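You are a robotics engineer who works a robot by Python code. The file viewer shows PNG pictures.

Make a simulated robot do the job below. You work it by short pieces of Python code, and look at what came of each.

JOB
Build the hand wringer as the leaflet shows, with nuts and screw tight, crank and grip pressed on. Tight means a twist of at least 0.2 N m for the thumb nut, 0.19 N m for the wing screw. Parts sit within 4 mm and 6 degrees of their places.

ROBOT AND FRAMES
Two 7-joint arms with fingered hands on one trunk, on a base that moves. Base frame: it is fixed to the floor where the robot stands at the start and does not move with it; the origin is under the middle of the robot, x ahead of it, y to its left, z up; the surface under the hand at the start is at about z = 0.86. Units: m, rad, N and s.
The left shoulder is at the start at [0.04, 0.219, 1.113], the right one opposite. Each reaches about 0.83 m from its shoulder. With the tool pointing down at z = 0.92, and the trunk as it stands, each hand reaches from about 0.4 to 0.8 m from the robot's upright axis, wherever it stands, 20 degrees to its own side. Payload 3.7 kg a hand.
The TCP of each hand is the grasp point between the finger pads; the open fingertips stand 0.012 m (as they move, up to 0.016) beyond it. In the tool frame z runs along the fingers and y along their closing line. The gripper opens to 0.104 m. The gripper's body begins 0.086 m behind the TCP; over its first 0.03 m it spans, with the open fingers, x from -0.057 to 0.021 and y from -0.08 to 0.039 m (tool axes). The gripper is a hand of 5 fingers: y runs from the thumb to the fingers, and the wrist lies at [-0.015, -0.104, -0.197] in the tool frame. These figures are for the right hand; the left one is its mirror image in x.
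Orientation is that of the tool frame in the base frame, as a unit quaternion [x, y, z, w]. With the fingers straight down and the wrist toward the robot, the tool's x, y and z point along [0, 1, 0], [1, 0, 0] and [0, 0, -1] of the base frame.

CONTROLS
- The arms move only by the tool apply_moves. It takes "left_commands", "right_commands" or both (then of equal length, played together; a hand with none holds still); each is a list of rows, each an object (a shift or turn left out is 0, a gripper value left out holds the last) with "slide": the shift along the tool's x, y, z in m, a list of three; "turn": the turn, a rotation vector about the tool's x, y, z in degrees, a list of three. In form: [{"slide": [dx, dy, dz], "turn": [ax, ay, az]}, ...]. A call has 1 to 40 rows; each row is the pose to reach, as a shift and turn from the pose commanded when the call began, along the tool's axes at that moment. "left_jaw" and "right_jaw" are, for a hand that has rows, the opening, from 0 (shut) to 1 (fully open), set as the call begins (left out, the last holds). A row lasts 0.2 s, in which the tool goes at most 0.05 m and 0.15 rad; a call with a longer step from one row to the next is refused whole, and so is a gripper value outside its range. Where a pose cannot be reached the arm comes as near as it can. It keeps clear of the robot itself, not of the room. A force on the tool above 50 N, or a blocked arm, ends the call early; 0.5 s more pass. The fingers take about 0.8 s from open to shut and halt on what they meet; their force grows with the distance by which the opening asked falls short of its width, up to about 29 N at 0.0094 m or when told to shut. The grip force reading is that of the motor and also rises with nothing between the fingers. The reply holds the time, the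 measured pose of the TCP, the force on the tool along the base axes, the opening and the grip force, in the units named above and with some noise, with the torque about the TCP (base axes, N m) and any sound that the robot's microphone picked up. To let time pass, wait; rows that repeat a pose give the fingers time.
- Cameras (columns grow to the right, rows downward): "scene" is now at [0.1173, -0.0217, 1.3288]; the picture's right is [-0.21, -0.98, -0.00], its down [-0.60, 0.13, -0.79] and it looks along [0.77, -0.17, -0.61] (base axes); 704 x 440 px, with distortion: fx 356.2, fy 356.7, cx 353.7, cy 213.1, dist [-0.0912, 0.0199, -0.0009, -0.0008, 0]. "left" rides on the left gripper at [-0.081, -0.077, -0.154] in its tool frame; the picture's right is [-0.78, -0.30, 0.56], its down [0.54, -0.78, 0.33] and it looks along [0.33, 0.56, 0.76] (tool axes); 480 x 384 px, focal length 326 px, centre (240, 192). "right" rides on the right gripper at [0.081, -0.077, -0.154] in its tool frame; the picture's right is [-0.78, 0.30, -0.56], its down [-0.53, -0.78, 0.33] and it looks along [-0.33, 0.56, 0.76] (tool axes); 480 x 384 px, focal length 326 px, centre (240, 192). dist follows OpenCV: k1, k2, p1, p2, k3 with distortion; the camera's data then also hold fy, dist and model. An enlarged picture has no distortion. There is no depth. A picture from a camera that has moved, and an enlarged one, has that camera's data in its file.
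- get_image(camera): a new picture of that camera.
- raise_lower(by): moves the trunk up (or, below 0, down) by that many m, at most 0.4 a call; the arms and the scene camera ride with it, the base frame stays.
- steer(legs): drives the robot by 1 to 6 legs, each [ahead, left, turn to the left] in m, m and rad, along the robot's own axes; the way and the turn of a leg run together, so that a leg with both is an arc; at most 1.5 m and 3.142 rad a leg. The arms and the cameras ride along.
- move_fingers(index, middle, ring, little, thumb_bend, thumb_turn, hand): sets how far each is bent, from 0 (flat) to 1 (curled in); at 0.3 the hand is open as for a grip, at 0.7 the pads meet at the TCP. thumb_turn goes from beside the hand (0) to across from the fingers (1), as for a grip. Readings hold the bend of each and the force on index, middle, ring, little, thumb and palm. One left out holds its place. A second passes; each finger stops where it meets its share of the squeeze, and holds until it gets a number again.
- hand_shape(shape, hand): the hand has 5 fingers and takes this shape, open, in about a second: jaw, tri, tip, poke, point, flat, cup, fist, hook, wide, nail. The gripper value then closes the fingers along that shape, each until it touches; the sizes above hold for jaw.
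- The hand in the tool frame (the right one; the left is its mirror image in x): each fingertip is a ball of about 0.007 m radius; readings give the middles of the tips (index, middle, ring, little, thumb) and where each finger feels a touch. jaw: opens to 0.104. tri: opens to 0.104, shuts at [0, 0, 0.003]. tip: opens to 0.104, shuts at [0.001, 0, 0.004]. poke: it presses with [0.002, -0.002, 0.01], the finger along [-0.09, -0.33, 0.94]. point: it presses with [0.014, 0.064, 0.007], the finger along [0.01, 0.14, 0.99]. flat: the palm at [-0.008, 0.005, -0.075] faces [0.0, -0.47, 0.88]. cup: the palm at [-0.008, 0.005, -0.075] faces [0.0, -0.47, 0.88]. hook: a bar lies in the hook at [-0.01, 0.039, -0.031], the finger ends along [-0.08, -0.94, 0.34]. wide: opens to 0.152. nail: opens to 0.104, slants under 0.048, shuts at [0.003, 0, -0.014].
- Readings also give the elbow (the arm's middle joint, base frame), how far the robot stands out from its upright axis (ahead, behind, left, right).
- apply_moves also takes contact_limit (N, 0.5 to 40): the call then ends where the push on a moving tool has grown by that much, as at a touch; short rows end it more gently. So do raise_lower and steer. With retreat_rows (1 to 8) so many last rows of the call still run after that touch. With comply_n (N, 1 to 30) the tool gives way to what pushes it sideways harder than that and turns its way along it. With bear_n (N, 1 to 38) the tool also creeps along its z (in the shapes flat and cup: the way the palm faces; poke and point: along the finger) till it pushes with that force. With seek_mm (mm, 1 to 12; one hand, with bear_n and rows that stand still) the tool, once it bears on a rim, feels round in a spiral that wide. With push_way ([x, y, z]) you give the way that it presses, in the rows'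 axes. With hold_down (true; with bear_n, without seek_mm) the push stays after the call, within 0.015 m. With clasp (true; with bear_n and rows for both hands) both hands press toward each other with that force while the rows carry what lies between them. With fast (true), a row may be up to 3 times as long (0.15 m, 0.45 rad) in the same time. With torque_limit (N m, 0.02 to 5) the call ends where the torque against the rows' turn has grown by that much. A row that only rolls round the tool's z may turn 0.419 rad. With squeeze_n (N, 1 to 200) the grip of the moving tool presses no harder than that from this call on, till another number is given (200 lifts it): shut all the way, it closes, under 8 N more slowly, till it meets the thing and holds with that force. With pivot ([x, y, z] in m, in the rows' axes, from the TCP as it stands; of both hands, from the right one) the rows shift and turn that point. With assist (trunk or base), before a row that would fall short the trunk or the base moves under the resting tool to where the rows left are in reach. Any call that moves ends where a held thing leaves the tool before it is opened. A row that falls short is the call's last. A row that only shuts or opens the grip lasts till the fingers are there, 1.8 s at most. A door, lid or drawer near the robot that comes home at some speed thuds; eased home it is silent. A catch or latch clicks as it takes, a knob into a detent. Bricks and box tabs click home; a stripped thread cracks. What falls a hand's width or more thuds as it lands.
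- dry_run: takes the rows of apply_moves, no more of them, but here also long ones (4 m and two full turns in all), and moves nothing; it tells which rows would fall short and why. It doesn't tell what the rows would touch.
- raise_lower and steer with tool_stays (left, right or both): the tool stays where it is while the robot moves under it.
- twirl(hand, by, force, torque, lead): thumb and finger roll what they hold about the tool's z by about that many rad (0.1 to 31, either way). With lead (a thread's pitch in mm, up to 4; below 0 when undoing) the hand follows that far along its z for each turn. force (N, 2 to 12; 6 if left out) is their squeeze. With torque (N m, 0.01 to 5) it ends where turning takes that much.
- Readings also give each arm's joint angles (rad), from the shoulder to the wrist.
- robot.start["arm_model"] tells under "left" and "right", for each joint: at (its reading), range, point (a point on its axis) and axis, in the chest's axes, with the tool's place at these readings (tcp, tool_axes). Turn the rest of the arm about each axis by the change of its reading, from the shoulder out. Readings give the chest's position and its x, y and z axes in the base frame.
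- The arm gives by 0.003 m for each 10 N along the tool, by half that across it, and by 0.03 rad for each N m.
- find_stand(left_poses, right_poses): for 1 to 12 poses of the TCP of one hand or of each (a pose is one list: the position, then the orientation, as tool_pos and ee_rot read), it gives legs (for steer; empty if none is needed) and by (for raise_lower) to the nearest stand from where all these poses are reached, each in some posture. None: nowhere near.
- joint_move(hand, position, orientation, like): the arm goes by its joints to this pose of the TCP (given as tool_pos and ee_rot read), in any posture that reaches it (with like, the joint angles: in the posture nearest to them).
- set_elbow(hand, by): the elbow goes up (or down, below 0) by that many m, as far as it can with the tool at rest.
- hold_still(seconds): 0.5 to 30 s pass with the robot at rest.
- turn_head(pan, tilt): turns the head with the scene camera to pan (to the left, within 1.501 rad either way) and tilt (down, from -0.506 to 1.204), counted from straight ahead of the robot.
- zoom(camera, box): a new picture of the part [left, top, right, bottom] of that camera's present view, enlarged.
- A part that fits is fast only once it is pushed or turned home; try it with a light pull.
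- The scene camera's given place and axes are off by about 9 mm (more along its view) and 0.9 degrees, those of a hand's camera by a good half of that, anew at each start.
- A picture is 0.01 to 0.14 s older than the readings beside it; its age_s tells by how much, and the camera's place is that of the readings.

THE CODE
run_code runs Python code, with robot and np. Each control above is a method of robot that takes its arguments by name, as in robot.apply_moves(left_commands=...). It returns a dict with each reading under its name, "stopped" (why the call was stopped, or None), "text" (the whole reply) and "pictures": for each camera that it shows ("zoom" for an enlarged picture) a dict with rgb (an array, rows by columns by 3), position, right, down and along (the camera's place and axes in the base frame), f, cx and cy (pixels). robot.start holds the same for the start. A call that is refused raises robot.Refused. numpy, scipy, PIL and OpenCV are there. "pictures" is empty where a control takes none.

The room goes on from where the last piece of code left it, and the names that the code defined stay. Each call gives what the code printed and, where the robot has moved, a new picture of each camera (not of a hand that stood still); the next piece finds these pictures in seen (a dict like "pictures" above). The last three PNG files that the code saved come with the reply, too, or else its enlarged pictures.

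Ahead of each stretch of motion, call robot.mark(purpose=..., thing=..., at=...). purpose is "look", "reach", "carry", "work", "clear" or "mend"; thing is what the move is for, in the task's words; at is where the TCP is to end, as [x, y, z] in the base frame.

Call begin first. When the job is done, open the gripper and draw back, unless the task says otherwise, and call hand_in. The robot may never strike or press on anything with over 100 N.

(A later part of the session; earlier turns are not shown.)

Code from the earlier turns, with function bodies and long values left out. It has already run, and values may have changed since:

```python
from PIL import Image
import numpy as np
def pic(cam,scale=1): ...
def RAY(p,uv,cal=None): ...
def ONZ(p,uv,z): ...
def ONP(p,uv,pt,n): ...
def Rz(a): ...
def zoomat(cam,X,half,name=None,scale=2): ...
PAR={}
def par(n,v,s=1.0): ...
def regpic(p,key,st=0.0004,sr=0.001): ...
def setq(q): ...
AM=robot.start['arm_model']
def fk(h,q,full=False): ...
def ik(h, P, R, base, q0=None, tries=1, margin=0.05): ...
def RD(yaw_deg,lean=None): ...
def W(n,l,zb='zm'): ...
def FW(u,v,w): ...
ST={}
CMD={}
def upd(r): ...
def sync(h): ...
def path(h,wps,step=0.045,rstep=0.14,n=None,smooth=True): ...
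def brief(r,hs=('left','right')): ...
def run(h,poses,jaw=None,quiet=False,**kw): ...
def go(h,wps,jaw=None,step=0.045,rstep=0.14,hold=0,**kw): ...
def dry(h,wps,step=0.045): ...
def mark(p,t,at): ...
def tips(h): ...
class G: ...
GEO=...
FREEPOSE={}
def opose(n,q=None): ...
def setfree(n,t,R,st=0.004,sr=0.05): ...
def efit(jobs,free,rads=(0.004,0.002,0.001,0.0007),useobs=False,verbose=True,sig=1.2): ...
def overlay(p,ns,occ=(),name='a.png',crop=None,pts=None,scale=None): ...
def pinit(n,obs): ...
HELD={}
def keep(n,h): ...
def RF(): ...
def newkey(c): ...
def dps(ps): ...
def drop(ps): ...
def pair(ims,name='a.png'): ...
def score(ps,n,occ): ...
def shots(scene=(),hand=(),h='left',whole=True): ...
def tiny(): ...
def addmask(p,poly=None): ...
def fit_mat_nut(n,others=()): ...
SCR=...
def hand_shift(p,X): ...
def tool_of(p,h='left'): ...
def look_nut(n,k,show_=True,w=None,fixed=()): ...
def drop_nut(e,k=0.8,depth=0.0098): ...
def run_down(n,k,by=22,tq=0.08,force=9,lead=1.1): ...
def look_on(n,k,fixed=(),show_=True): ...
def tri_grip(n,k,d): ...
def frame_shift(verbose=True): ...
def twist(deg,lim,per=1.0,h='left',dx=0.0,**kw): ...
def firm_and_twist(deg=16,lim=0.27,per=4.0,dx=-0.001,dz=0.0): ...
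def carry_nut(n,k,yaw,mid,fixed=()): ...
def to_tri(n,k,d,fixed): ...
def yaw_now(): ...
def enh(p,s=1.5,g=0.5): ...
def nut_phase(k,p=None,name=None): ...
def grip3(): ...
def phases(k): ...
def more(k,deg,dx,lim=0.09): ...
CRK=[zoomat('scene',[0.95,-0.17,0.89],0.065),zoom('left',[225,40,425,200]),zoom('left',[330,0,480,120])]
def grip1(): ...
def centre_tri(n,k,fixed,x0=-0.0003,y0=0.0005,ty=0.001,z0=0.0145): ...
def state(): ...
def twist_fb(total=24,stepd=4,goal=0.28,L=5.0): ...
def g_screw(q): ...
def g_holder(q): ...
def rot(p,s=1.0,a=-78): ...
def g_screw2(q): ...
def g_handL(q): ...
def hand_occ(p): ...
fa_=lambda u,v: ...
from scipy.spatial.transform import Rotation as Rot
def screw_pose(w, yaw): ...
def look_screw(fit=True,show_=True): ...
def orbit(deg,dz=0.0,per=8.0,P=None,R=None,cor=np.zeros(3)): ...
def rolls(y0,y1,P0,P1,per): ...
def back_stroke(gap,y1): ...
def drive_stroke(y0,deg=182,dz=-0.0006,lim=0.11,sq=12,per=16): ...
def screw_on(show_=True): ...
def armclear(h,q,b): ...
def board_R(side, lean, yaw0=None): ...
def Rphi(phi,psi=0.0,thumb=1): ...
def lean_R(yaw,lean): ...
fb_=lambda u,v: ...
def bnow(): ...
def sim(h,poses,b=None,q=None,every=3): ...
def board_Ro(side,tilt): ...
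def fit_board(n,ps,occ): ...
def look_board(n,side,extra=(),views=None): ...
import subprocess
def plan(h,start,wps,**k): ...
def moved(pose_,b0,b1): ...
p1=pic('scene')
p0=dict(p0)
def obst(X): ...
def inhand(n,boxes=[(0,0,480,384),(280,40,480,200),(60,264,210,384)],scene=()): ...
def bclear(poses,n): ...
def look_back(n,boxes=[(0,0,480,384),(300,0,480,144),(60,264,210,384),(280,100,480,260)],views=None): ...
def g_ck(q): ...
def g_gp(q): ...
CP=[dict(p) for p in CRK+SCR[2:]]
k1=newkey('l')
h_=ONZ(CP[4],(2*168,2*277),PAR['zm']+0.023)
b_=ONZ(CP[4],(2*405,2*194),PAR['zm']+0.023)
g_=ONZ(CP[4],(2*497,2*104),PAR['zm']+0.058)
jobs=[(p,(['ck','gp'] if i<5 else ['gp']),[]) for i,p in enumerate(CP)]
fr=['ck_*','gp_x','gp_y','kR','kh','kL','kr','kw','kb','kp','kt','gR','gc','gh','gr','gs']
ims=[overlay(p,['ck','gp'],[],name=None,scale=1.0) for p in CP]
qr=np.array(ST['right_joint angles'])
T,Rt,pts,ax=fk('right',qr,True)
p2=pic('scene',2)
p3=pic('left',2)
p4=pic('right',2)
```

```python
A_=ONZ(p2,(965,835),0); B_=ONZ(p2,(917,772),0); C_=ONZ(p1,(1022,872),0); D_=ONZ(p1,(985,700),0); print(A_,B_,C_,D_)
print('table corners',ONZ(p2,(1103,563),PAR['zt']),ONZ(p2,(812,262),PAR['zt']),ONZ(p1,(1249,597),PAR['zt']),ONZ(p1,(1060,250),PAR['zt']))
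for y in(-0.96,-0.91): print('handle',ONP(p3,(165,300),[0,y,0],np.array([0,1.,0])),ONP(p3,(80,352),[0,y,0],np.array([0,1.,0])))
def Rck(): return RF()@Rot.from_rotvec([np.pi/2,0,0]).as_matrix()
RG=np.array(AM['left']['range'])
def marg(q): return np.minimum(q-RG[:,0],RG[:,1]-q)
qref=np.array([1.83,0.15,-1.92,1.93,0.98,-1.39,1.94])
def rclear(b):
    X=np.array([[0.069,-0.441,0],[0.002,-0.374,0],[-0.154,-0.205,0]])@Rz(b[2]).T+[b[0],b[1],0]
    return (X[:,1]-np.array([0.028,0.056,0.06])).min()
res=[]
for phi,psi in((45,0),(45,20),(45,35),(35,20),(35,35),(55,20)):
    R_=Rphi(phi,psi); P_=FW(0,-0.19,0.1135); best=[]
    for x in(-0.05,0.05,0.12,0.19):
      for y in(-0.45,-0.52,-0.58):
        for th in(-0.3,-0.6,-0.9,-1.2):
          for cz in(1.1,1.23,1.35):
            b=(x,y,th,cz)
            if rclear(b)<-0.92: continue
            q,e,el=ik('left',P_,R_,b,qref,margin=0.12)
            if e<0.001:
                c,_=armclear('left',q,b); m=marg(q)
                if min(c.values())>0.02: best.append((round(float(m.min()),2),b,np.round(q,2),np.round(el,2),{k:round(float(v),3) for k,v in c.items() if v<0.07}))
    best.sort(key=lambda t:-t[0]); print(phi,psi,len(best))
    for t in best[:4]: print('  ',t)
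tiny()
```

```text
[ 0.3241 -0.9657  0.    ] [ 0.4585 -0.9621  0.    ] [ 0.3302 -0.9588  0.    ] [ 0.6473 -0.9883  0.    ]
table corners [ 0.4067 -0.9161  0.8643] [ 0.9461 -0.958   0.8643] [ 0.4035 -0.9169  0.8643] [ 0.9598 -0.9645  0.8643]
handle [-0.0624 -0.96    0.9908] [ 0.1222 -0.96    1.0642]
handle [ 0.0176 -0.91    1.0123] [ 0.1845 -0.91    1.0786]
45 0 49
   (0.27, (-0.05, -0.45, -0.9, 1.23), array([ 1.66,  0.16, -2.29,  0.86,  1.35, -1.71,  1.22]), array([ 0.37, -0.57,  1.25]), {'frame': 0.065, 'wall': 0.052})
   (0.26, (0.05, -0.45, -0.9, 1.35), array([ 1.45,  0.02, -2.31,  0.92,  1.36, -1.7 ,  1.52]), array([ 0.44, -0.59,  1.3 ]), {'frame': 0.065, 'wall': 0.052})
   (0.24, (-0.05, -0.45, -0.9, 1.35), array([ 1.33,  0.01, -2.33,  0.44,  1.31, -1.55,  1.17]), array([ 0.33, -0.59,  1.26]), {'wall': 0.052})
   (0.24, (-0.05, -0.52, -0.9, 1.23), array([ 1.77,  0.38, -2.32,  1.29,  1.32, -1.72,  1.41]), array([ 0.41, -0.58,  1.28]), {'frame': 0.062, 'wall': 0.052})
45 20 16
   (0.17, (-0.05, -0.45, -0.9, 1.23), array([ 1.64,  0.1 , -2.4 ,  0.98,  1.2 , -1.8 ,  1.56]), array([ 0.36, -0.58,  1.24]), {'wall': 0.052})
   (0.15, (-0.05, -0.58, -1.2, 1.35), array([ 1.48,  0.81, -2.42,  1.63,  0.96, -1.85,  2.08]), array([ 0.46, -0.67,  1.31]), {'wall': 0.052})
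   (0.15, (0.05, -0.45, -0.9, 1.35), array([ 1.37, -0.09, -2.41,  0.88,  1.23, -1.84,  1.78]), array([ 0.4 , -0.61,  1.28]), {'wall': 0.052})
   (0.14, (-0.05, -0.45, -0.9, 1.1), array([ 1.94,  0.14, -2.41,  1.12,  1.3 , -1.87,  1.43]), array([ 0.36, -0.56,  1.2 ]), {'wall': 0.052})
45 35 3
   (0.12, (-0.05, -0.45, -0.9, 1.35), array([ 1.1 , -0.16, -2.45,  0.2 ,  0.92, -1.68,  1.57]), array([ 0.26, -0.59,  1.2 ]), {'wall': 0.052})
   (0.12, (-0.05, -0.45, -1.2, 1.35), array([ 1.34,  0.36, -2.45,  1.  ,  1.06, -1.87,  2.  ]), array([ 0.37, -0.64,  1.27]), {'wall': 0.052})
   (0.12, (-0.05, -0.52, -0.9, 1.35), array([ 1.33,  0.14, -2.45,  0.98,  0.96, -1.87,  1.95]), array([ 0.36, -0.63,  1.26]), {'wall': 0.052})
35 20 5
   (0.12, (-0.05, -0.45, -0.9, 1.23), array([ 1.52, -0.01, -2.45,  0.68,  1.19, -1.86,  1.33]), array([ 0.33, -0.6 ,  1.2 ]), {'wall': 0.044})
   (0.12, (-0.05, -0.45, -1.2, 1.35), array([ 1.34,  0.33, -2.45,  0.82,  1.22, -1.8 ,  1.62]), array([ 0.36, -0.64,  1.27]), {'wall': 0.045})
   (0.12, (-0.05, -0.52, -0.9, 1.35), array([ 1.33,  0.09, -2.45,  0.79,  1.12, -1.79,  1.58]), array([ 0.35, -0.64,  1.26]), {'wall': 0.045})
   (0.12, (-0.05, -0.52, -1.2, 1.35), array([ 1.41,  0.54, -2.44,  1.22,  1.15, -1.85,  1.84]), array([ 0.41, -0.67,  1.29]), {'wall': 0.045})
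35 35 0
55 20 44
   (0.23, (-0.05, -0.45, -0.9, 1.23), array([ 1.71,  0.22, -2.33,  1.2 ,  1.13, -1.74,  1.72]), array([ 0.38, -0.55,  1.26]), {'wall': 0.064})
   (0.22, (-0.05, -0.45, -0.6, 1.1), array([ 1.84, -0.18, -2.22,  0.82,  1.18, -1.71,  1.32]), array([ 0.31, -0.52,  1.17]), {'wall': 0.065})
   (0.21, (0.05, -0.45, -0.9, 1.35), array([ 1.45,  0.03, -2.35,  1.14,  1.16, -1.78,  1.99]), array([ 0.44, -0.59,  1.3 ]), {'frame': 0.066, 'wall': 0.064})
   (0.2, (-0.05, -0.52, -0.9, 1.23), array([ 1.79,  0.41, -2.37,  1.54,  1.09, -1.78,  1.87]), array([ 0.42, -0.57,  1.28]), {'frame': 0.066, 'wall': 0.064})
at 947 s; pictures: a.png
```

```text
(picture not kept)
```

```python
Rmat=lambda a: Rz(a)
def Rpick(phi,psi,a=0.0): return Rz(a)@Rck().T@Rphi(phi,psi)
qb=np.array(ST['left_joint angles']); qp=np.array([1.66,1.26,-2.13,1.12,1.82,-0.5,-0.02])
def best_q(P_,R_,b,q0):
    out=None
    for mg in(0.35,0.28,0.2,0.12):
        q,e,el=ik('left',P_,R_,b,q0,margin=mg)
        if e<0.001:
            c,_=armclear('left',q,b); return round(float(marg(q).min()),2),np.round(q,2),np.round(el,2),{k:round(float(v),3) for k,v in c.items() if v<0.06}
print('PICK')
for cz in(1.1,1.17,1.23):
  for bb in((0.2,-0.38,-0.61),(0.21,-0.28,-0.6)):
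    b=(*bb,cz); print(b)
    for phi,psi in((45,0),(45,-10)): print('   ck',phi,psi,best_q(W('ck',[0,0,0.017]),Rpick(phi,psi),b,qp))
    for phi,psi in((72,0),(72,25)): print('   gp',phi,psi,best_q(W('gp',[0,0,0.045]),Rpick(phi,psi),b,qp))
print('PLACE')
for cz in(1.1,1.17,1.23):
  for bb in((-0.08,-0.45,-0.75),(-0.03,-0.45,-0.75),(0.03,-0.45,-0.9),(-0.08,-0.52,-0.7)):
    b=(*bb,cz); print(b,round(rclear(b),3))
    for phi,psi in((45,0),(45,-10),(40,-10)): print('   ck',phi,psi,best_q(FW(0,-0.19,0.115),Rphi(phi,psi),b,qref))
    for phi,psi in((72,0),(72,25)): print('   gp',phi,psi,best_q(FW(0,-0.27,0.036),Rphi(phi,psi),b,qref))
tiny()
```

```text
1, 1.23)
   ck 45 0 (0.36, array([ 0.37,  1.18, -0.5 ,  0.62,  2.5 , -0.84, -0.48]), array([ 0.57, -0.02,  1.12]), {})
   ck 45 -10 None
   gp 72 0 (0.36, array([ 0.21,  0.95, -0.1 ,  0.84,  2.5 , -0.8 , -0.35]), array([ 0.55, -0.04,  1.05]), {'table': 0.033})
   gp 72 25 (1.07, array([ 0.44,  1.34, -1.14,  1.37,  1.8 ,  0.48,  1.13]), array([0.57, 0.  , 1.15]), {'table': 0.033})
(0.21, -0.28, -0.6, 1.23)
   ck 45 0 (0.35, array([ 0.4 ,  1.26, -0.74,  1.04,  2.51, -0.46, -0.26]), array([0.58, 0.09, 1.13]), {})
   ck 45 -10 (0.35, array([ 0.56,  1.16, -0.78,  0.8 ,  2.51, -0.76, -0.44]), array([0.6 , 0.07, 1.12]), {})
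   gp 72 0 (0.37, array([ 0.27,  0.91, -0.3 ,  1.08,  2.49, -0.5 , -0.26]), array([0.56, 0.04, 1.04]), {'table': 0.033})
   gp 72 25 (0.58, array([ 1.13,  1.19, -1.94,  1.48,  2.28,  0.68,  0.8 ]), array([0.63, 0.05, 1.17]), {'table': 0.033})
PLACE
(-0.08, -0.45, -0.75, 1.1) -0.848
   ck 45 0 (0.2, array([ 1.69, -0.17, -2.25,  0.23,  1.33, -1.72,  0.69]), array([ 0.28, -0.58,  1.13]), {'wall': 0.052})
   ck 45 -10 None
   ck 40 -10 None
   gp 72 0 (0.28, array([ 1.63, -0.12, -2.05,  0.32,  1.34, -1.44,  1.06]), array([ 0.29, -0.57,  1.11]), {'wall': 0.017})
   gp 72 25 (0.37, array([ 1.69, -0.03, -2.2 ,  0.84,  1.  , -1.51,  1.64]), array([ 0.31, -0.55,  1.13]), {'wall': 0.017})
(-0.03, -0.45, -0.75, 1.1) -0.848
   ck 45 0 (0.2, array([ 1.86, -0.08, -2.3 ,  0.71,  1.47, -1.81,  0.98]), array([ 0.34, -0.55,  1.18]), {'wall': 0.052})
   ck 45 -10 (0.2, array([ 1.81, -0.13, -2.33,  0.48,  1.6 , -1.81,  0.75]), array([ 0.34, -0.56,  1.16]), {'frame': 0.053, 'wall': 0.052})
   ck 40 -10 (0.15, array([ 1.7 , -0.22, -2.25,  0.24,  1.42, -1.86,  0.58]), array([ 0.31, -0.58,  1.13]), {'wall': 0.048})
   gp 72 0 (0.39, array([ 1.72, -0.02, -2.04,  0.74,  1.33, -1.53,  1.33]), array([ 0.36, -0.55,  1.14]), {'frame': 0.048, 'wall': 0.017})
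   gp 72 25 (0.35, array([ 1.73, -0.05, -2.19,  1.01,  1.03, -1.62,  1.75]), array([ 0.36, -0.55,  1.14]), {'wall': 0.017})
(0.03, -0.45, -0.9, 1.1) -0.806
   ck 45 0 (0.12, array([ 2.02,  0.13, -2.32,  1.19,  1.6 , -1.89,  1.32]), array([ 0.43, -0.55,  1.23]), {'frame': 0.039, 'wall': 0.052})
   ck 45 -10 (0.12, array([ 2.  ,  0.16, -2.28,  1.1 ,  1.67, -1.89,  1.16]), array([ 0.44, -0.55,  1.22]), {'frame': 0.03, 'wall': 0.052})
   ck 40 -10 (0.12, array([ 1.99,  0.08, -2.38,  1.03,  1.72, -1.89,  1.08]), array([ 0.42, -0.57,  1.22]), {'frame': 0.033, 'wall': 0.047})
   gp 72 0 (0.35, array([ 1.82,  0.23, -2.05,  1.21,  1.36, -1.66,  1.65]), array([ 0.46, -0.55,  1.17]), {'frame': -0.003, 'wall': 0.017})
   gp 72 25 (0.2, array([ 1.81,  0.11, -2.2 ,  1.35,  1.1 , -1.8 ,  1.98]), array([ 0.43, -0.58,  1.16]), {'frame': 0.03, 'wall': 0.017})
(-0.08, -0.52, -0.7, 1.1) -0.93
   ck 45 0 (0.24, array([ 1.89,  0.11, -2.22,  0.92,  1.34, -1.76,  1.  ]), array([ 0.34, -0.56,  1.19]), {'wall': 0.052})
   ck 45 -10 (0.23, array([ 1.85,  0.08, -2.19,  0.74,  1.43, -1.77,  0.78]), array([ 0.33, -0.57,  1.18]), {'frame': 0.057, 'wall': 0.052})
   ck 40 -10 (0.21, array([ 1.82,  0.03, -2.23,  0.65,  1.41, -1.8 ,  0.7 ]), array([ 0.32, -0.58,  1.17]), {'wall': 0.047})
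   gp 72 0 (0.49, array([ 1.77,  0.16, -2.07,  0.94,  1.31, -1.46,  1.33]), array([ 0.35, -0.55,  1.15]), {'frame': 0.054, 'wall': 0.017})
   gp 72 25 (0.35, array([ 1.78,  0.13, -2.21,  1.22,  0.96, -1.57,  1.78]), array([ 0.34, -0.56,  1.16]), {'wall': 0.017})
(-0.08, -0.45, -0.75, 1.17) -0.848
   ck 45 0 (0.2, array([ 1.57, -0.17, -2.27,  0.23,  1.32, -1.66,  0.78]), array([ 0.28, -0.58,  1.16]), {'wall': 0.052})
   ck 45 -10 None
   ck 40 -10 None
   gp 72 0 None
   gp 72 25 (0.35, array([ 1.49, -0.05, -2.08,  0.71,  0.8 , -1.49,  1.65]), array([ 0.3 , -0.55,  1.14]), {'wall': 0.018})
(-0.03, -0.45, -0.75, 1.17) -0.848
   ck 45 0 (0.24, array([ 1.71, -0.07, -2.25,  0.7 ,  1.37, -1.77,  1.07]), array([ 0.35, -0.56,  1.2 ]), {'wall': 0.052})
   ck 45 -10 (0.24, array([ 1.67, -0.1 , -2.21,  0.5 ,  1.44, -1.77,  0.84]), array([ 0.34, -0.56,  1.19]), {'frame': 0.055, 'wall': 0.052})
   ck 40 -10 (0.2, array([ 1.57, -0.2 , -2.1 ,  0.25,  1.24, -1.81,  0.67]), array([ 0.32, -0.58,  1.16]), {'wall': 0.048})
   gp 72 0 (0.36, array([ 1.59, -0.04, -2.07,  0.68,  1.28, -1.45,  1.38]), array([ 0.36, -0.55,  1.17]), {'frame': 0.051, 'wall': 0.017})
   gp 72 25 (0.35, array([ 1.52, -0.05, -2.09,  0.91,  0.83, -1.62,  1.76]), array([ 0.36, -0.55,  1.15]), {'wall': 0.017})
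(0.03, -0.45, -0.9, 1.17) -0.806
   ck 45 0 (0.2, array([ 1.9 ,  0.11, -2.37,  1.19,  1.58, -1.8 ,  1.41]), array([ 0.43, -0.57,  1.26]), {'frame': 0.05, 'wall': 0.052})
   ck 45 -10 (0.2, array([ 1.87,  0.16, -2.29,  1.11,  1.62, -1.81,  1.25]), array([ 0.44, -0.56,  1.25]), {'frame': 0.041, 'wall': 0.052})
   ck 40 -10 (0.12, array([ 1.81,  0.13, -2.25,  1.03,  1.56, -1.89,  1.17]), array([ 0.44, -0.57,  1.23]), {'frame': 0.035, 'wall': 0.047})
   gp 72 0 (0.44, array([ 1.7 ,  0.2 , -2.09,  1.17,  1.3 , -1.57,  1.71]), array([ 0.46, -0.56,  1.2 ]), {'frame': 0.006, 'wall': 0.017})
   gp 72 25 (0.28, array([ 1.68,  0.05, -2.28,  1.26,  1.08, -1.72,  2.06]), array([ 0.42, -0.59,  1.19]), {'frame': 0.039, 'wall': 0.017})
(-0.08, -0.52, -0.7, 1.17) -0.93
   ck 45 0 (0.3, array([ 1.78,  0.1 , -2.26,  0.92,  1.32, -1.7 ,  1.09]), array([ 0.34, -0.57,  1.22]), {'wall': 0.052})
   ck 45 -10 (0.31, array([ 1.74,  0.08, -2.22,  0.75,  1.41, -1.69,  0.88]), array([ 0.34, -0.57,  1.21]), {'wall': 0.052})
   ck 40 -10 (0.29, array([ 1.71,  0.02, -2.26,  0.65,  1.4 , -1.72,  0.79]), array([ 0.33, -0.59,  1.2 ]), {'wall': 0.047})
   gp 72 0 (0.46, array([ 1.65,  0.14, -2.1 ,  0.9 ,  1.26, -1.38,  1.39]), array([ 0.35, -0.56,  1.18]), {'frame': 0.056, 'wall': 0.017})
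   gp 72 25 (0.35, array([ 1.62,  0.1 , -2.21,  1.13,  0.87, -1.53,  1.84]), array([ 0.34, -0.57,  1.18]), {'wall': 0.017})
(-0.08, -0.45, -0.75, 1.23) -0.848
   ck 45 0 None
   ck 45 -10 None
   ck 40 -10 None
   gp 72 0 None
   gp 72 25 (0.28, array([ 1.27, -0.12, -1.84,  0.47,  0.5 , -1.41,  1.59]), array([ 0.28, -0.56,  1.13]), {'wall': 0.018})
(-0.03, -0.45, -0.75, 1.23) -0.848
   ck 45 0 (0.29, array([ 1.59, -0.11, -2.28,  0.61,  1.34, -1.71,  1.1 ]), array([ 0.34, -0.56,  1.22]), {'wall': 0.052})
   ck 45 -10 (0.28, array([ 1.52, -0.12, -2.07,  0.4 ,  1.25, -1.73,  0.85]), array([ 0.34, -0.57,  1.2 ]), {'wall': 0.052})
   ck 40 -10 None
   gp 72 0 (0.3, array([ 1.46, -0.1 , -2.09,  0.53,  1.24, -1.36,  1.37]), array([ 0.34, -0.56,  1.19]), {'frame': 0.06, 'wall': 0.017})
   gp 72 25 (0.35, array([ 1.19, -0.05, -1.57,  0.75,  0.21, -1.64,  1.59]), array([ 0.34, -0.54,  1.11]), {'wall': 0.018})
(0.03, -0.45, -0.9, 1.23) -0.806
   ck 45 0 (0.2, array([ 1.73,  0.13, -2.29,  1.13,  1.45, -1.81,  1.46]), array([ 0.44, -0.57,  1.27]), {'frame': 0.051, 'wall': 0.052})
   ck 45 -10 (0.22, array([ 1.72,  0.17, -2.22,  1.06,  1.5 , -1.79,  1.29]), array([ 0.45, -0.56,  1.26]), {'frame': 0.045, 'wall': 0.052})
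   ck 40 -10 (0.2, array([ 1.7 ,  0.1 , -2.3 ,  0.97,  1.55, -1.81,  1.21]), array([ 0.43, -0.58,  1.26]), {'frame': 0.049, 'wall': 0.047})
   gp 72 0 (0.44, array([ 1.58,  0.17, -2.13,  1.09,  1.24, -1.49,  1.75]), array([ 0.45, -0.57,  1.22]), {'frame': 0.017, 'wall': 0.017})
   gp 72 25 (0.3, array([ 1.52,  0.03, -2.27,  1.14,  0.99, -1.69,  2.08]), array([ 0.42, -0.59,  1.2 ]), {'frame': 0.046, 'wall': 0.017})
(-0.08, -0.52, -0.7, 1.23) -0.93
   ck 45 0 (0.28, array([ 1.66,  0.07, -2.29,  0.85,  1.29, -1.63,  1.14]), array([ 0.34, -0.57,  1.25]), {'wall': 0.052})
   ck 45 -10 (0.35, array([ 1.62,  0.06, -2.22,  0.69,  1.37, -1.63,  0.92]), array([ 0.34, -0.58,  1.23]), {'wall': 0.052})
   ck 40 -10 (0.28, array([ 1.58, -0.02, -2.28,  0.56,  1.38, -1.65,  0.82]), array([ 0.32, -0.6 ,  1.22]), {'wall': 0.047})
   gp 72 0 (0.44, array([ 1.52,  0.09, -2.13,  0.79,  1.21, -1.3 ,  1.41]), array([ 0.34, -0.57,  1.21]), {'wall': 0.017})
   gp 72 25 (0.35, array([ 1.47,  0.06, -2.21,  0.99,  0.79, -1.48,  1.87]), array([ 0.33, -0.58,  1.19]), {'wall': 0.017})
at 947 s; pictures: a.png
```

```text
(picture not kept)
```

```python
n='ck'; PHI=44
Rg=Rpick(PHI,0,PAR['ck_a']); Cg=W('ck',[0,0,0.0143]); Pg=Cg-0.004*Rg[:,2]
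Phov=Pg-Rg[:,2]*0.022+[0,0,0.018]
w1=[(FW(0.135,0.17,0.225),RD(-150)),(np.array([0.74,-0.20,1.07]),RD(-85)),(np.array([0.85,-0.08,1.0]),Rz(np.radians(-25))@Rpick(28,0)),(Phov+[-0.015,0.015,0.02],Rpick(41,0)),(Phov,Rg)]
ps=path('left',w1+[(Pg,Rg)]); print(len(ps)); q=sim('left',ps); dry('left',w1+[(Pg,Rg)]); print(Pg,Phov); tiny()
```

```text
26
2 [ 0.68 -0.41  1.09] [ 1.79  0.93 -1.76  1.48  2.42 -1.66 -1.65] 0.000 [ 0.66 -0.14  1.27] {}
5 [ 0.7  -0.33  1.09] [ 1.88  1.26 -1.79  1.65  2.31 -1.54 -1.42] 0.000 [ 0.62 -0.04  1.26] {}
8 [ 0.72 -0.27  1.08] [ 1.92  1.51 -1.8   1.74  2.21 -1.43 -1.18] 0.000 [0.57 0.02 1.24] {}
11 [ 0.74 -0.22  1.07] [ 1.94  1.72 -1.77  1.79  2.06 -1.35 -0.93] 0.000 [0.52 0.05 1.22] {}
14 [ 0.77 -0.17  1.05] [ 1.92  1.8  -1.81  1.64  2.07 -1.25 -0.77] 0.000 [0.5  0.06 1.21] {}
17 [ 0.81 -0.12  1.03] [ 1.89  1.8  -1.9   1.42  2.16 -1.13 -0.63] 0.000 [0.5  0.06 1.21] {}
20 [ 0.85 -0.08  1.  ] [ 1.87  1.73 -2.03  1.18  2.33 -1.01 -0.49] 0.000 [0.51 0.06 1.21] {}
23 [ 0.92 -0.08  0.95] [ 2.02  1.6  -2.52  1.04  2.81 -0.65 -0.48] 0.013 [0.55 0.03 1.22] {}
25 [ 0.95 -0.11  0.89] [ 0.46  1.25 -0.8   0.66  2.76 -0.76 -0.55] 0.000 [ 0.58 -0.01  1.14] {'table': 0.072}
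left hand would fall short: row 24, 25 (row 24: joint 3, 5 at its end (1 is at the shoulder); short by 0.014 m and 0.052 rad; another posture of the arm reaches the last pose; with assist the robot looks for a place from which the rows are in reach)
left fingertips at the last pose, as now bent (base frame): [[0.98, -0.115, 0.889], [0.98, -0.102, 0.877], [0.941, -0.05, 0.908], [0.939, -0.038, 0.905], [0.917, -0.109, 0.884]]
[ 0.9474 -0.1057  0.8853] [ 0.9471 -0.0904  0.9191]
at 947 s; pictures: scene, a.png
```

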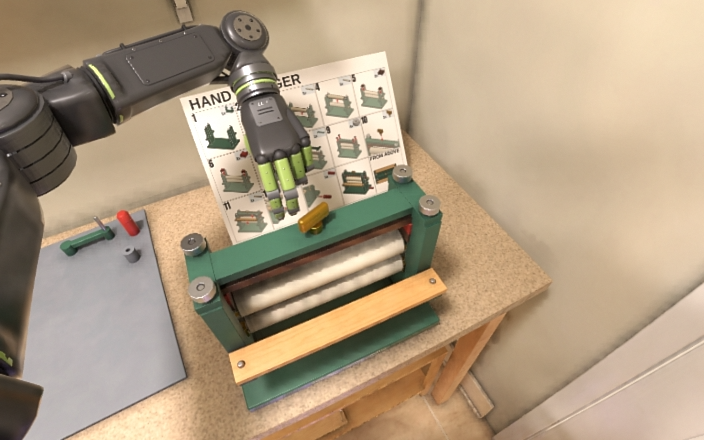

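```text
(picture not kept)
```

```python
def wfk(q,b,h='left'):
    T,Rt=fk(h,q); Rb=Rz(b[2]); return Rb@T+np.array([b[0],b[1],b[3]]),Rb@Rt
def jsim(q0,q1,b,N=8,h='left'):
    for f in np.linspace(0,1,N+1)[1:]:
        q=q0+(q1-q0)*f; T,Rt=wfk(q,b,h); c,Pw=armclear(h,q,b); o=obst(T)
        print('%.2f'%f,np.round(T,3),'z',np.round(Rt[:,2],2),'el',np.round(Pw[3],2),{k:round(float(v),3) for k,v in c.items() if v<0.08},'tcp',{k:round(float(v[0]),3) for k,v in o.items() if v[0]<0.12})
b=bnow()
for q3 in(-0.9,-0.6,-0.3,0.0,0.3):
    q,e,el=ik('left',Pg,Rg,b,np.array([0.35+(-q3-0.5)*0.4,1.2,q3,0.7,2.9+q3*-0.0-0.6-(q3+0.3)*0.8,-0.8,-0.5])); print(np.round(q,2),round(e,4),np.round(el,2),{k:round(float(v),3) for k,v in armclear('left',q,b)[0].items() if v<0.1})
wa=[(FW(0.135,0.17,0.225),RD(-150)),(np.array([0.73,-0.24,1.08]),RD(-100))]
qa=sim('left',path('left',wa),every=99)
Phov=Pg-Rg[:,2]*0.025+[0,0,0.025]
qh,e,el=ik('left',Phov,Rg,b,np.array([0.35,1.2,-0.4,0.8,2.35,-0.8,-0.5])); print('qh',np.round(qh,2),e)
jsim(qa,qh,b,10); tiny()
```

```text
[ 0.48  1.26 -0.86  0.66  2.81 -0.75 -0.56] 0.0002 [ 0.58 -0.01  1.14] {'table': 0.072}
[ 0.37  1.21 -0.58  0.66  2.57 -0.78 -0.48] 0.0 [ 0.57 -0.01  1.12] {'table': 0.072}
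[ 0.29  1.16 -0.31  0.66  2.33 -0.82 -0.41] 0.0 [ 0.57 -0.02  1.11] {'table': 0.072}
[ 0.26  1.09 -0.08  0.66  2.08 -0.88 -0.35] 0.0001 [ 0.56 -0.02  1.09] {'table': 0.072}
[ 0.26  1.03  0.12  0.66  1.87 -0.95 -0.32] 0.0 [ 0.56 -0.03  1.08] {'table': 0.072}
10 [ 0.73 -0.24  1.08] [ 1.95  1.64 -1.78  1.77  2.12 -1.39 -1.  ] 0.000 [0.54 0.04 1.23] {}
qh [ 0.25  1.28 -0.37  0.74  2.45 -0.83 -0.37] 3.7920739446818754e-05
0.10 [ 0.757 -0.242  1.082] z [-0.05 -0.04 -1.  ] el [0.55 0.03 1.23] {} tcp {}
0.20 [ 0.784 -0.244  1.082] z [-0.09 -0.09 -0.99] el [0.55 0.03 1.23] {} tcp {}
0.30 [ 0.812 -0.246  1.078] z [-0.13 -0.16 -0.98] el [0.56 0.02 1.23] {} tcp {}
0.40 [ 0.839 -0.245  1.071] z [-0.16 -0.24 -0.96] el [0.57 0.01 1.23] {} tcp {}
0.50 [ 0.865 -0.241  1.059] z [-0.18 -0.32 -0.93] el [0.58 0.01 1.22] {} tcp {}
0.60 [ 0.89  -0.23   1.042] z [-0.19 -0.41 -0.89] el [0.58 0.   1.2 ] {} tcp {}
0.70 [ 0.912 -0.211  1.021] z [-0.18 -0.5  -0.85] el [ 0.58 -0.    1.19] {} tcp {'wall': 0.118}
0.80 [ 0.931 -0.182  0.994] z [-0.14 -0.58 -0.8 ] el [ 0.58 -0.    1.17] {} tcp {'wall': 0.099}
0.90 [ 0.943 -0.141  0.962] z [-0.08 -0.65 -0.76] el [ 0.57 -0.    1.16] {} tcp {'table': 0.094, 'wall': 0.087}
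1.00 [ 0.947 -0.088  0.928] z [ 0.01 -0.69 -0.72] el [0.56 0.   1.14] {} tcp {'table': 0.06, 'wall': 0.083}
at 947 s; pictures: a.png
```

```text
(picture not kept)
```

```python
print(ONP(p2,(370,45),[1.03,0,0],np.array([1.,0.07,0])),ONP(p0,(355,27),[1.05,0,0],np.array([1.,0.07,0])),ONP(p2,(500,0),[1.03,0,0],np.array([1.,0.07,0])),ONP(p2,(200,0),[1.03,0,0],np.array([1.,0.07,0])))
o,v=RAY(p2,(200,0)); print([np.round(o+v*(x-o[0])/v[0],2) for x in(0.8,0.85,0.9)])
wa=[(FW(0.135,0.17,0.215),RD(-150)),(np.array([0.77,-0.15,1.03]),RD(-75))]
qa=sim('left',path('left',wa),every=99); jsim(qa,qh,b,6)
for f in np.linspace(0,1,7): c,Pw=armclear('left',qa+(qh-qa)*f,b); print(np.round(Pw[6],2),end=' ')
dry('left',wa); tiny()
```

```text
[ 1.0645 -0.493   1.2093] [1.0388 0.1605 1.2228] [ 1.0741 -0.6294  1.2225] [ 1.0559 -0.3693  1.2763]
[array([ 0.8 , -0.39,  1.33]), array([ 0.85, -0.39,  1.32]), array([ 0.9 , -0.38,  1.31])]
13 [ 0.77 -0.15  1.03] [ 1.86  1.83 -1.8   1.68  2.   -1.22 -0.92] 0.000 [0.49 0.07 1.21] {}
0.17 [ 0.813 -0.146  1.048] z [-0.03 -0.04 -1.  ] el [0.51 0.06 1.23] {} tcp {}
0.33 [ 0.854 -0.154  1.056] z [-0.06 -0.14 -0.99] el [0.54 0.04 1.24] {} tcp {}
0.50 [ 0.891 -0.165  1.048] z [-0.09 -0.27 -0.96] el [0.56 0.03 1.23] {} tcp {}
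0.67 [ 0.922 -0.165  1.025] z [-0.11 -0.42 -0.9 ] el [0.57 0.01 1.21] {} tcp {'wall': 0.108}
0.83 [ 0.943 -0.142  0.984] z [-0.08 -0.57 -0.81] el [0.57 0.   1.18] {} tcp {'table': 0.115, 'wall': 0.087}
1.00 [ 0.947 -0.088  0.928] z [ 0.01 -0.69 -0.72] el [0.56 0.   1.14] {} tcp {'table': 0.06, 'wall': 0.083}
[ 0.77 -0.08  1.18] [ 0.8  -0.07  1.2 ] [ 0.84 -0.07  1.2 ] [ 0.87 -0.06  1.18] [ 0.89 -0.05  1.15] [ 0.89 -0.02  1.09] [0.87 0.03 1.03] every row is in reach
left fingertips at the last pose, as now bent (base frame): [[0.77, -0.183, 1.026], [0.788, -0.178, 1.026], [0.793, -0.137, 1.085], [0.804, -0.134, 1.092], [0.763, -0.12, 1.027]]
at 947 s; pictures: scene, a.png
```

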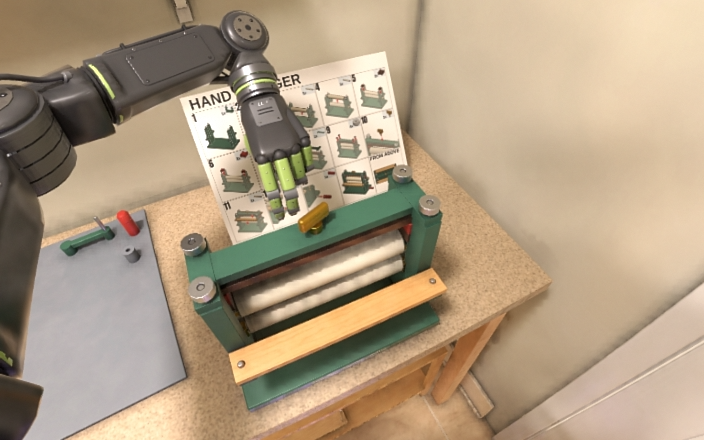

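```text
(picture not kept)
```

```python
mark('reach','crank',Pg)
r=go('left',wa,jaw=0.37,step=0.04)
def jmove(P_,R_,like,h='left'):
    r=upd(robot.joint_move(hand=h,position=[float(x) for x in P_],orientation=[float(x) for x in Rot.from_matrix(R_).as_quat()],like=[float(x) for x in like])); CMD[h]=(np.array(P_),np.array(R_)); brief(r,(h,)); 
    if r['stopped']: sync(h)
    return r
print(subprocess.run("grep -h -A5 -E '^def (rows|sync|cur|upd)\\(' lib*.py | cut -c1-220",shell=True,capture_output=True,text=True).stdout[:2000])
r=jmove(Phov,Rg,qh); state()
```

```text
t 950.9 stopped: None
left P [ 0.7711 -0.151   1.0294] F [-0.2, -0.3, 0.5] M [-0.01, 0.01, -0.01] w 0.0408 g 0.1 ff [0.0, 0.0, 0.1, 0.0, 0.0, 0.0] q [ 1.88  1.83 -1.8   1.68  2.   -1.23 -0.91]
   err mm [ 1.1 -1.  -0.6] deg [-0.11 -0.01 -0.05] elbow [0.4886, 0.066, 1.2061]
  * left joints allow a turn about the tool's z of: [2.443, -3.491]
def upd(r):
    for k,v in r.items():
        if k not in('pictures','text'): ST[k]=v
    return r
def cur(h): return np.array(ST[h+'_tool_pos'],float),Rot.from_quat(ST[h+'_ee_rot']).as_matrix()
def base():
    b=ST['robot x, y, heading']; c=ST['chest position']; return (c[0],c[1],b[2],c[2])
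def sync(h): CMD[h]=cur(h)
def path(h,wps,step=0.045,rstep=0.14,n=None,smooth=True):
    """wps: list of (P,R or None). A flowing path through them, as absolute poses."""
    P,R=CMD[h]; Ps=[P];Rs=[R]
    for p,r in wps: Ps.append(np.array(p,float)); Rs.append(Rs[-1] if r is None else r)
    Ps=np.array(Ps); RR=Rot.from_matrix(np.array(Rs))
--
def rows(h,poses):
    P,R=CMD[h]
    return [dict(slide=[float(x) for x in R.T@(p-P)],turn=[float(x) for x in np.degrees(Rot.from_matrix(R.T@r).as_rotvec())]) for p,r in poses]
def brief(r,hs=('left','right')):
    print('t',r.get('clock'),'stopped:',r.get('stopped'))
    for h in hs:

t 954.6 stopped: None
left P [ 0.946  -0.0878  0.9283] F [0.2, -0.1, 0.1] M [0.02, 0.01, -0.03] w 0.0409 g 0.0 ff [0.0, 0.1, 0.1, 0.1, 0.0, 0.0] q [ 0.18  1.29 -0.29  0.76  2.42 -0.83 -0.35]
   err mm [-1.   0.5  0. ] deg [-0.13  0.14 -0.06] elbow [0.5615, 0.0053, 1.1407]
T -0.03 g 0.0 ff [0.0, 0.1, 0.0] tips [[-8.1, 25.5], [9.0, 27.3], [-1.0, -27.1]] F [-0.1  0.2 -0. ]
at 955 s; pictures: scene, left
```

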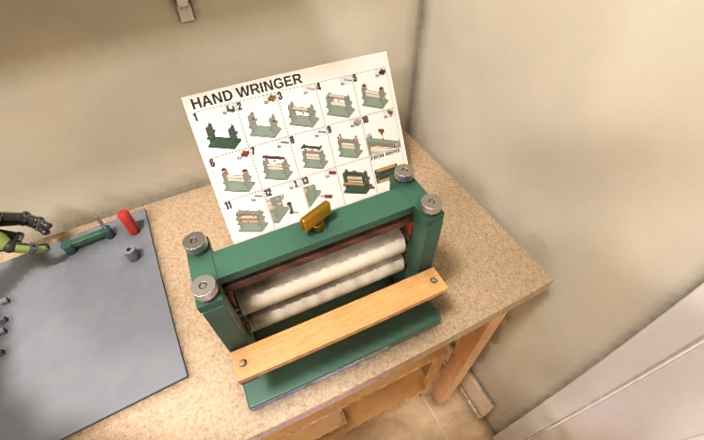

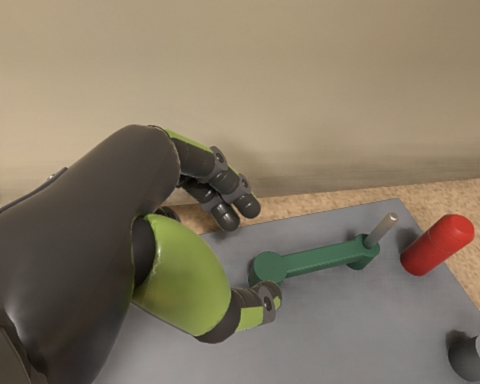

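```python
def fit_on_mat(n,boxes,extra=(),scene=()):
    ps=shots(scene=scene,hand=boxes); setq(PAR); Hc=[p for p in ps if p['cam']=='left']; P,R=tool_of(Hc[0]); hand_occ(Hc[0])
    for p in Hc: addmask(p)
    FREEPOSE.pop(n,None); t0,R0_=opose(n); best=None
    for d in([0,0,0],[0.002,0,0],[-0.002,0,0],[0,0.002,0],[0,-0.002,0]):
        setfree(n,t0+d,R0_,0.003,np.array([0.004,0.004,0.02 if n=='ck' else 1e-4])); efit([(p,[n],['hand']+list(extra)) for p in Hc],[n+'_d*'],rads=(0.002,0.001,0.0005),verbose=False); s_=score(Hc,n,['hand']+list(extra))
        if best is None or s_>best[0]: best=(s_,opose(n))
    setfree(n,*best[1]); t,Ro=opose(n); print('score %.2f'%best[0],'shift mm',np.round((t-t0)*1000,1),'rot',np.round(np.degrees(Rot.from_matrix(Ro@R0_.T).as_rotvec()),2),'pic-cmd',np.round((P-CMD['left'][0])*1000,1))
    for p in ps: p.pop('mask',None)
    pair([overlay(p,[n],['hand'],name=None,scale=1.0) for p in Hc],'b.png'); drop(ps); return t,Ro,P,R
t,Ro,P,R=fit_on_mat('ck',[(230,170,410,314),(235,235,315,299),(335,200,415,280)])
print('hub centre in tool',R.T@(t+Ro@np.array([0,0,0.0143])-P))
```

```text
score 0.69 shift mm [-1.1 -0.4 -0. ] rot [0.1  0.1  0.19] pic-cmd [-1.6  1.2 -0.2]
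hub centre in tool [0.0162 0.0006 0.0479]
at 955 s; pictures: b.png
```

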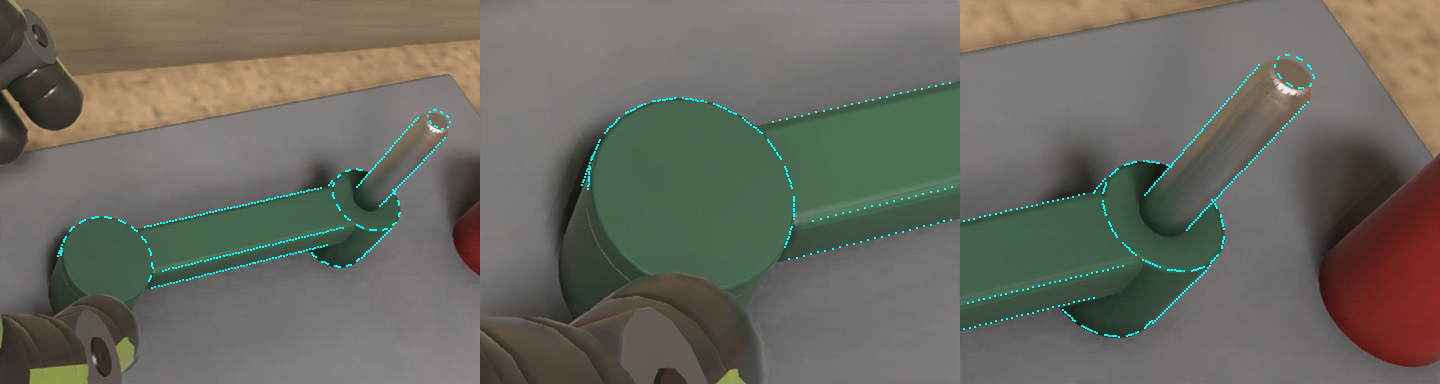

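```python
PAR['kt']=0.0636
Pg=t+Ro@np.array([0,0,0.0143])-0.004*Rg[:,2]+np.array([0.0008,-0.0006,0]); Pg[2]=PAR['zm']+0.0143-0.004*Rg[2,2]
r=go('left',[(Pg-Rg[:,2]*0.008+[0,0,0.008],Rg)],step=0.02,quiet=True)
r=go('left',[(Pg,Rg)],step=0.004,hold=1,contact_limit=2.5); state()
print('tips vs hub',np.round((tips('left')-t)*1000,1))
ps=shots(hand=[(180,150,340,278)]); hand_occ(ps[0]); setq(PAR); print(np.round((tool_of(ps[0])[0]-Pg)*1000,1)); overlay(ps[0],['ck'],['hand'],name='b.png',scale=1.5); drop(ps)
```

```text
t 956.5 stopped: None
left P [ 0.9466 -0.1059  0.8856] F [0.3, 0.2, 0.1] M [-0.01, 0.02, 0.01] w 0.0409 g 0.1 ff [0.0, 0.7, 0.0, 0.0, 0.0, 0.1] q [ 0.25  1.18 -0.31  0.7   2.36 -0.8  -0.4 ]
   err mm [-0.4  0.8  0.3] deg [-0.06  0.21 -0.09] elbow [0.5644, -0.0121, 1.1159]
  * left_touch: [-, [0.013, 0.0252, 0.0107], -, -, -]
  * left joints allow a turn about the tool's z of: [0.175, -1.396]
T 0.01 g 0.1 ff [0.0, 0.7, 0.0] tips [[-8.1, 25.5], [9.2, 26.6], [-1.0, -27.1]] F [ 0.1  0.3 -0.2]
tips vs hub [[ 26.   -5.5  19.9]
 [ 26.8   7.9   8.8]
 [ -7.3  58.9  40.1]
 [ -9.4  72.7  36. ]
 [-26.7   0.1  16.6]]
[-1.4  1.3  0.7]
at 957 s; pictures: scene, left, b.png
```

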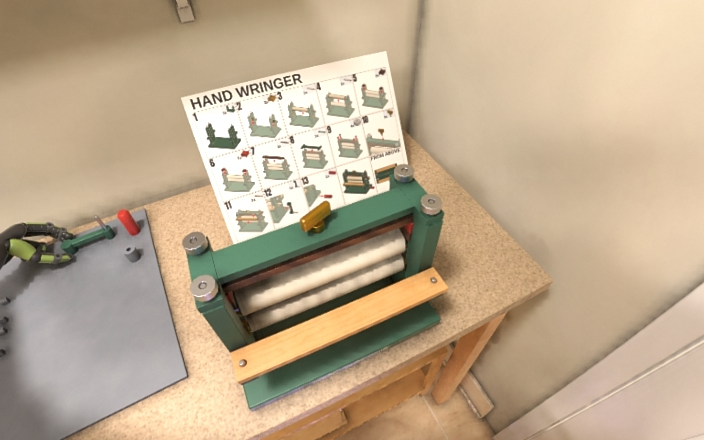

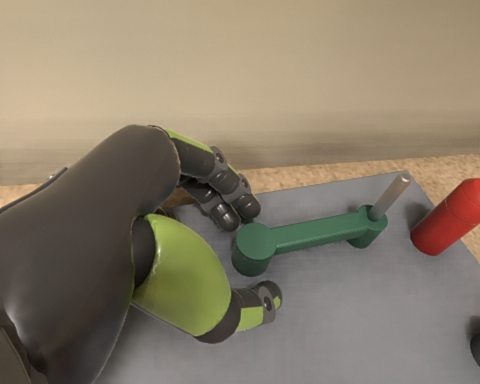

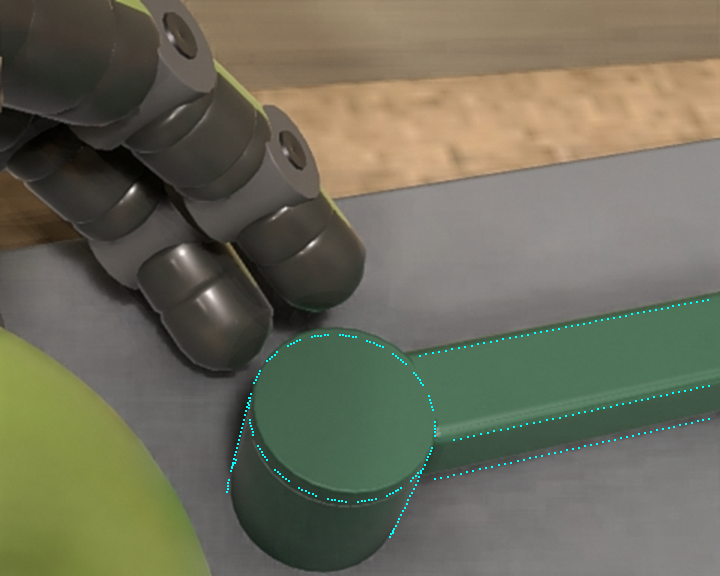

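```python
P,R=CMD['left']; Pq=P+np.array([0,-0.0006,0.0004])
r=run('left',[(Pq,R)],jaw=0.0,squeeze_n=18); state()
def held_fit(n,boxes,starts=None,occ=(),scene=(),st=0.002,sr=0.04,pic_name='b.png'):
    ps=shots(scene=scene,hand=boxes); setq(PAR); Hc=[p for p in ps if p['cam']=='left']; P,R=tool_of(Hc[0]); hand_occ(Hc[0])
    for p in Hc: addmask(p)
    t0,R0_=P+R@HELD[n][0],R@HELD[n][1]; best=None; oc=['hand']+list(occ)
    for rv in starts or ([0,0,0],[0.04,0,0],[-0.04,0,0],[0,0,0.04],[0,0,-0.04],[0,0.04,0],[0,-0.04,0]):
        dR=Rot.from_rotvec(R0_@np.array(rv)).as_matrix(); c=P+R[:,2]*0.004
        setfree(n,c+dR@(t0-c),dR@R0_,st,sr); efit([(p,[n],oc) for p in ps],[n+'_d*'],rads=(0.002,0.001,0.0005),verbose=False); s_=score(ps,n,oc)
        if best is None or s_>best[0]: best=(s_,opose(n))
    setfree(n,*best[1]); t,Ro=opose(n); old=HELD[n]; HELD[n]=(R.T@(t-P),R.T@Ro)
    for p in ps: p.pop('mask',None)
    pair([overlay(p,[n],oc,name=None,scale=1.0) for p in Hc],pic_name); drop(ps)
    print('score %.2f'%best[0],'held',HELD[n][0],'change (part axes) mm',np.round(old[1].T@(HELD[n][0]-old[0])*1000,1),'deg',np.round(np.degrees(Rot.from_matrix(old[1].T@HELD[n][1]).as_rotvec()),2))
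    print('tips on part',np.round((np.array(ST['left_fingertips'])[[0,1,4]]-HELD[n][0])@HELD[n][1]*1000,1).tolist())
keep('ck','left'); CKB=[(220,150,430,318),(215,200,315,280),(335,160,435,240)]
held_fit('ck',CKB)
```

```text
t 958.4 stopped: None
left P [ 0.9471 -0.1079  0.885 ] F [0.5, -0.4, 0.4] M [0.02, -0.03, 0.01] w 0.0184 g 12.3 ff [5.7, 6.1, 0.1, 0.0, 10.7, 0.0] q [ 0.25  1.18 -0.31  0.7   2.36 -0.8  -0.4 ]
   err mm [ 0.1 -0.6 -0.7] deg [-0.03  0.18 -0.16] elbow [0.5675, -0.0127, 1.1147]
  * left_touch: [[-0.0073, 0.0121, 0.0035], [0.0065, 0.011, 0.0057], -, -, [-0.0023, -0.012, 0.0038]]
  * left joints allow a turn about the tool's z of: [0.175, -1.396]
T 0.01 g 12.3 ff [5.7, 6.1, 10.7] tips [[-8.1, 15.7], [8.4, 15.1], [-0.4, -16.6]] F [-0.6  0.5 -0. ]
score 0.38 held [ 0.0097 -0.0004  0.0122] change (part axes) mm [ 0.4 -0.6  1.4] deg [ 0.47 -1.77  4.44]
tips on part [[16.0, -8.5, 17.5], [16.1, 3.9, 6.6], [-15.7, 1.0, 14.5]]
at 958 s; pictures: scene, left, b.png
```

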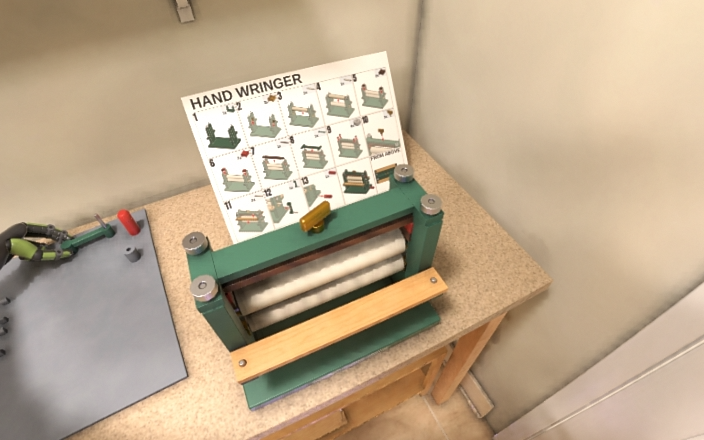

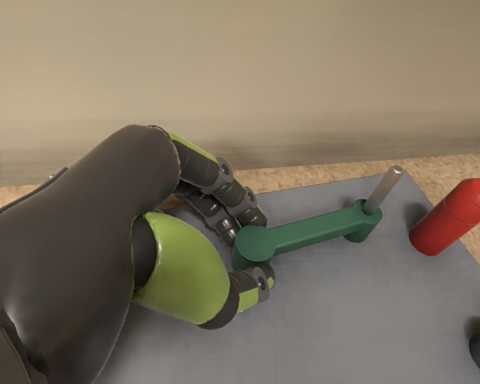

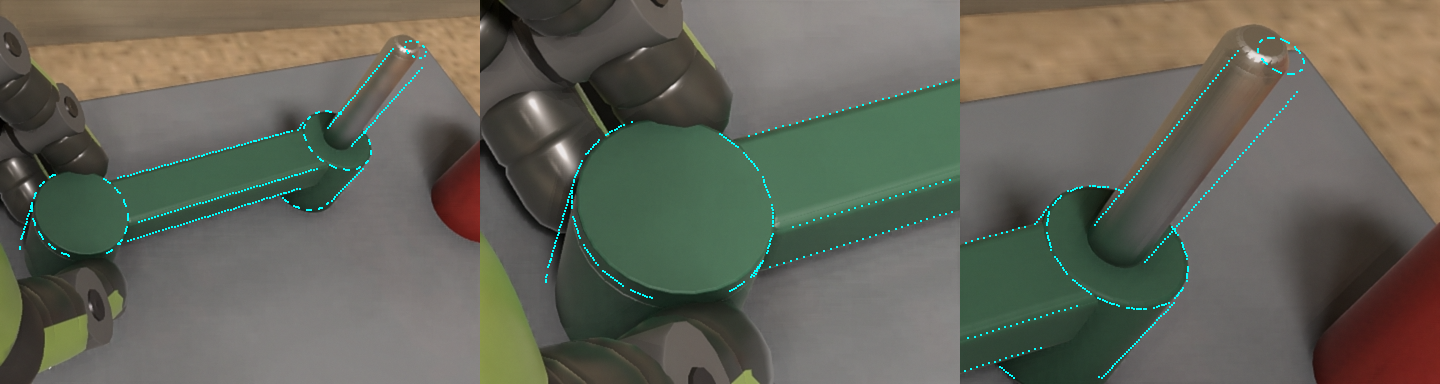

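```python
def held_fit(n,boxes,occ=(),scene=(),st=0.002,sr=0.04,pic_name='b.png',N=14,spread=0.04,seed=None):
    ps=shots(scene=scene,hand=boxes); setq(PAR); Hc=[p for p in ps if p['cam']=='left']; P,R=tool_of(Hc[0]); hand_occ(Hc[0])
    for p in Hc: addmask(p)
    old=HELD[n]; t0,R0_=P+R@HELD[n][0],R@HELD[n][1]; oc=['hand']+list(occ)
    if seed: setfree(n,t0,R0_); pinit(n,[(Hc[i],d) for i,d in seed]); t0,R0_=opose(n)
    best=multi_fit(n,ps,oc,t0,R0_,P+R[:,2]*0.004,N,spread,st,sr)
    t,Ro=opose(n); HELD[n]=(R.T@(t-P),R.T@Ro)
    for p in ps: p.pop('mask',None)
    pair([overlay(p,[n],oc,name=None,scale=1.0) for p in Hc],pic_name)
    if scene: pair([overlay(p,[n],oc,name=None,scale=0.95) for p in ps if p['cam']=='scene'],'a.png')
    drop(ps)
    print('score %.2f'%best,'held',HELD[n][0],'change (part axes) mm',np.round(old[1].T@(HELD[n][0]-old[0])*1000,1),'deg',np.round(np.degrees(Rot.from_matrix(old[1].T@HELD[n][1]).as_rotvec()),2))
    print('tips on part',np.round((np.array(ST['left_fingertips'])[[0,1,4]]-HELD[n][0])@HELD[n][1]*1000,1).tolist())
def multi_fit(n,ps,oc,t0,R0_,c,N=14,spread=0.04,st=0.002,sr=0.04):
    rs=np.random.RandomState(1); best=None
    for i in range(N):
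        if i==N//2 or i==3*N//4: t0,R0_=best[1]; spread*=0.6
        rv=rs.randn(3)*spread*(i>0); dR=Rot.from_rotvec(R0_@rv).as_matrix()
        setfree(n,c+dR@(t0-c)+rs.randn(3)*0.02*spread*(i>0),dR@R0_,st,sr); efit([(p,[n],oc) for p in ps],[n+'_d*'],rads=(0.0025,0.0012,0.0005),verbose=False); s_=score(ps,n,oc)
        if best is None or s_>best[0]: best=(s_,opose(n))
    setfree(n,*best[1]); return best[0]
P,R=CMD['left']; mark('carry','crank',FW(0,-0.21,0.115))
HELD['ck']=(HELD['ck'][0],R.T@Rz(PAR['ck_a']+0.075))
r=go('left',[(P+[0,0,0.008],R),(P+[-0.004,0,0.03],R)],step=0.009,hold=1); state()
held_fit('ck',CKB)
```

```text
t 959.6 stopped: None
left P [ 0.9444 -0.1083  0.9153] F [-0.1, -0.3, -0.4] M [0.04, -0.01, 0.01] w 0.0170 g 17.8 ff [8.5, 8.6, 0.1, 0.0, 15.6, 0.0] q [ 0.13  1.27 -0.26  0.84  2.4  -0.75 -0.32]
   err mm [ 1.4 -1.  -0.4] deg [-0.03  0.18 -0.16] elbow [0.5576, 0.004, 1.1341]
  * left_touch: [[-0.0071, 0.0129, 0.0021], [0.0078, 0.0099, 0.0069], -, -, [-0.0014, -0.0113, 0.003]]
  * left joints allow a turn about the tool's z of: [0.349, -1.571]
T 0.01 g 17.8 ff [8.5, 8.6, 15.6] tips [[-8.1, 15.7], [10.3, 13.7], [-0.9, -15.4]] F [ 0.1 -0.1  0.5]
score 0.65 held [ 0.0112 -0.001   0.0142] change (part axes) mm [-0.6 -0.2 -2.5] deg [3.96 2.91 3.05]
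tips on part [[14.6, -7.7, 21.8], [15.0, 5.7, 9.0], [-15.2, 1.9, 15.5]]
at 960 s; pictures: scene, left, b.png
```

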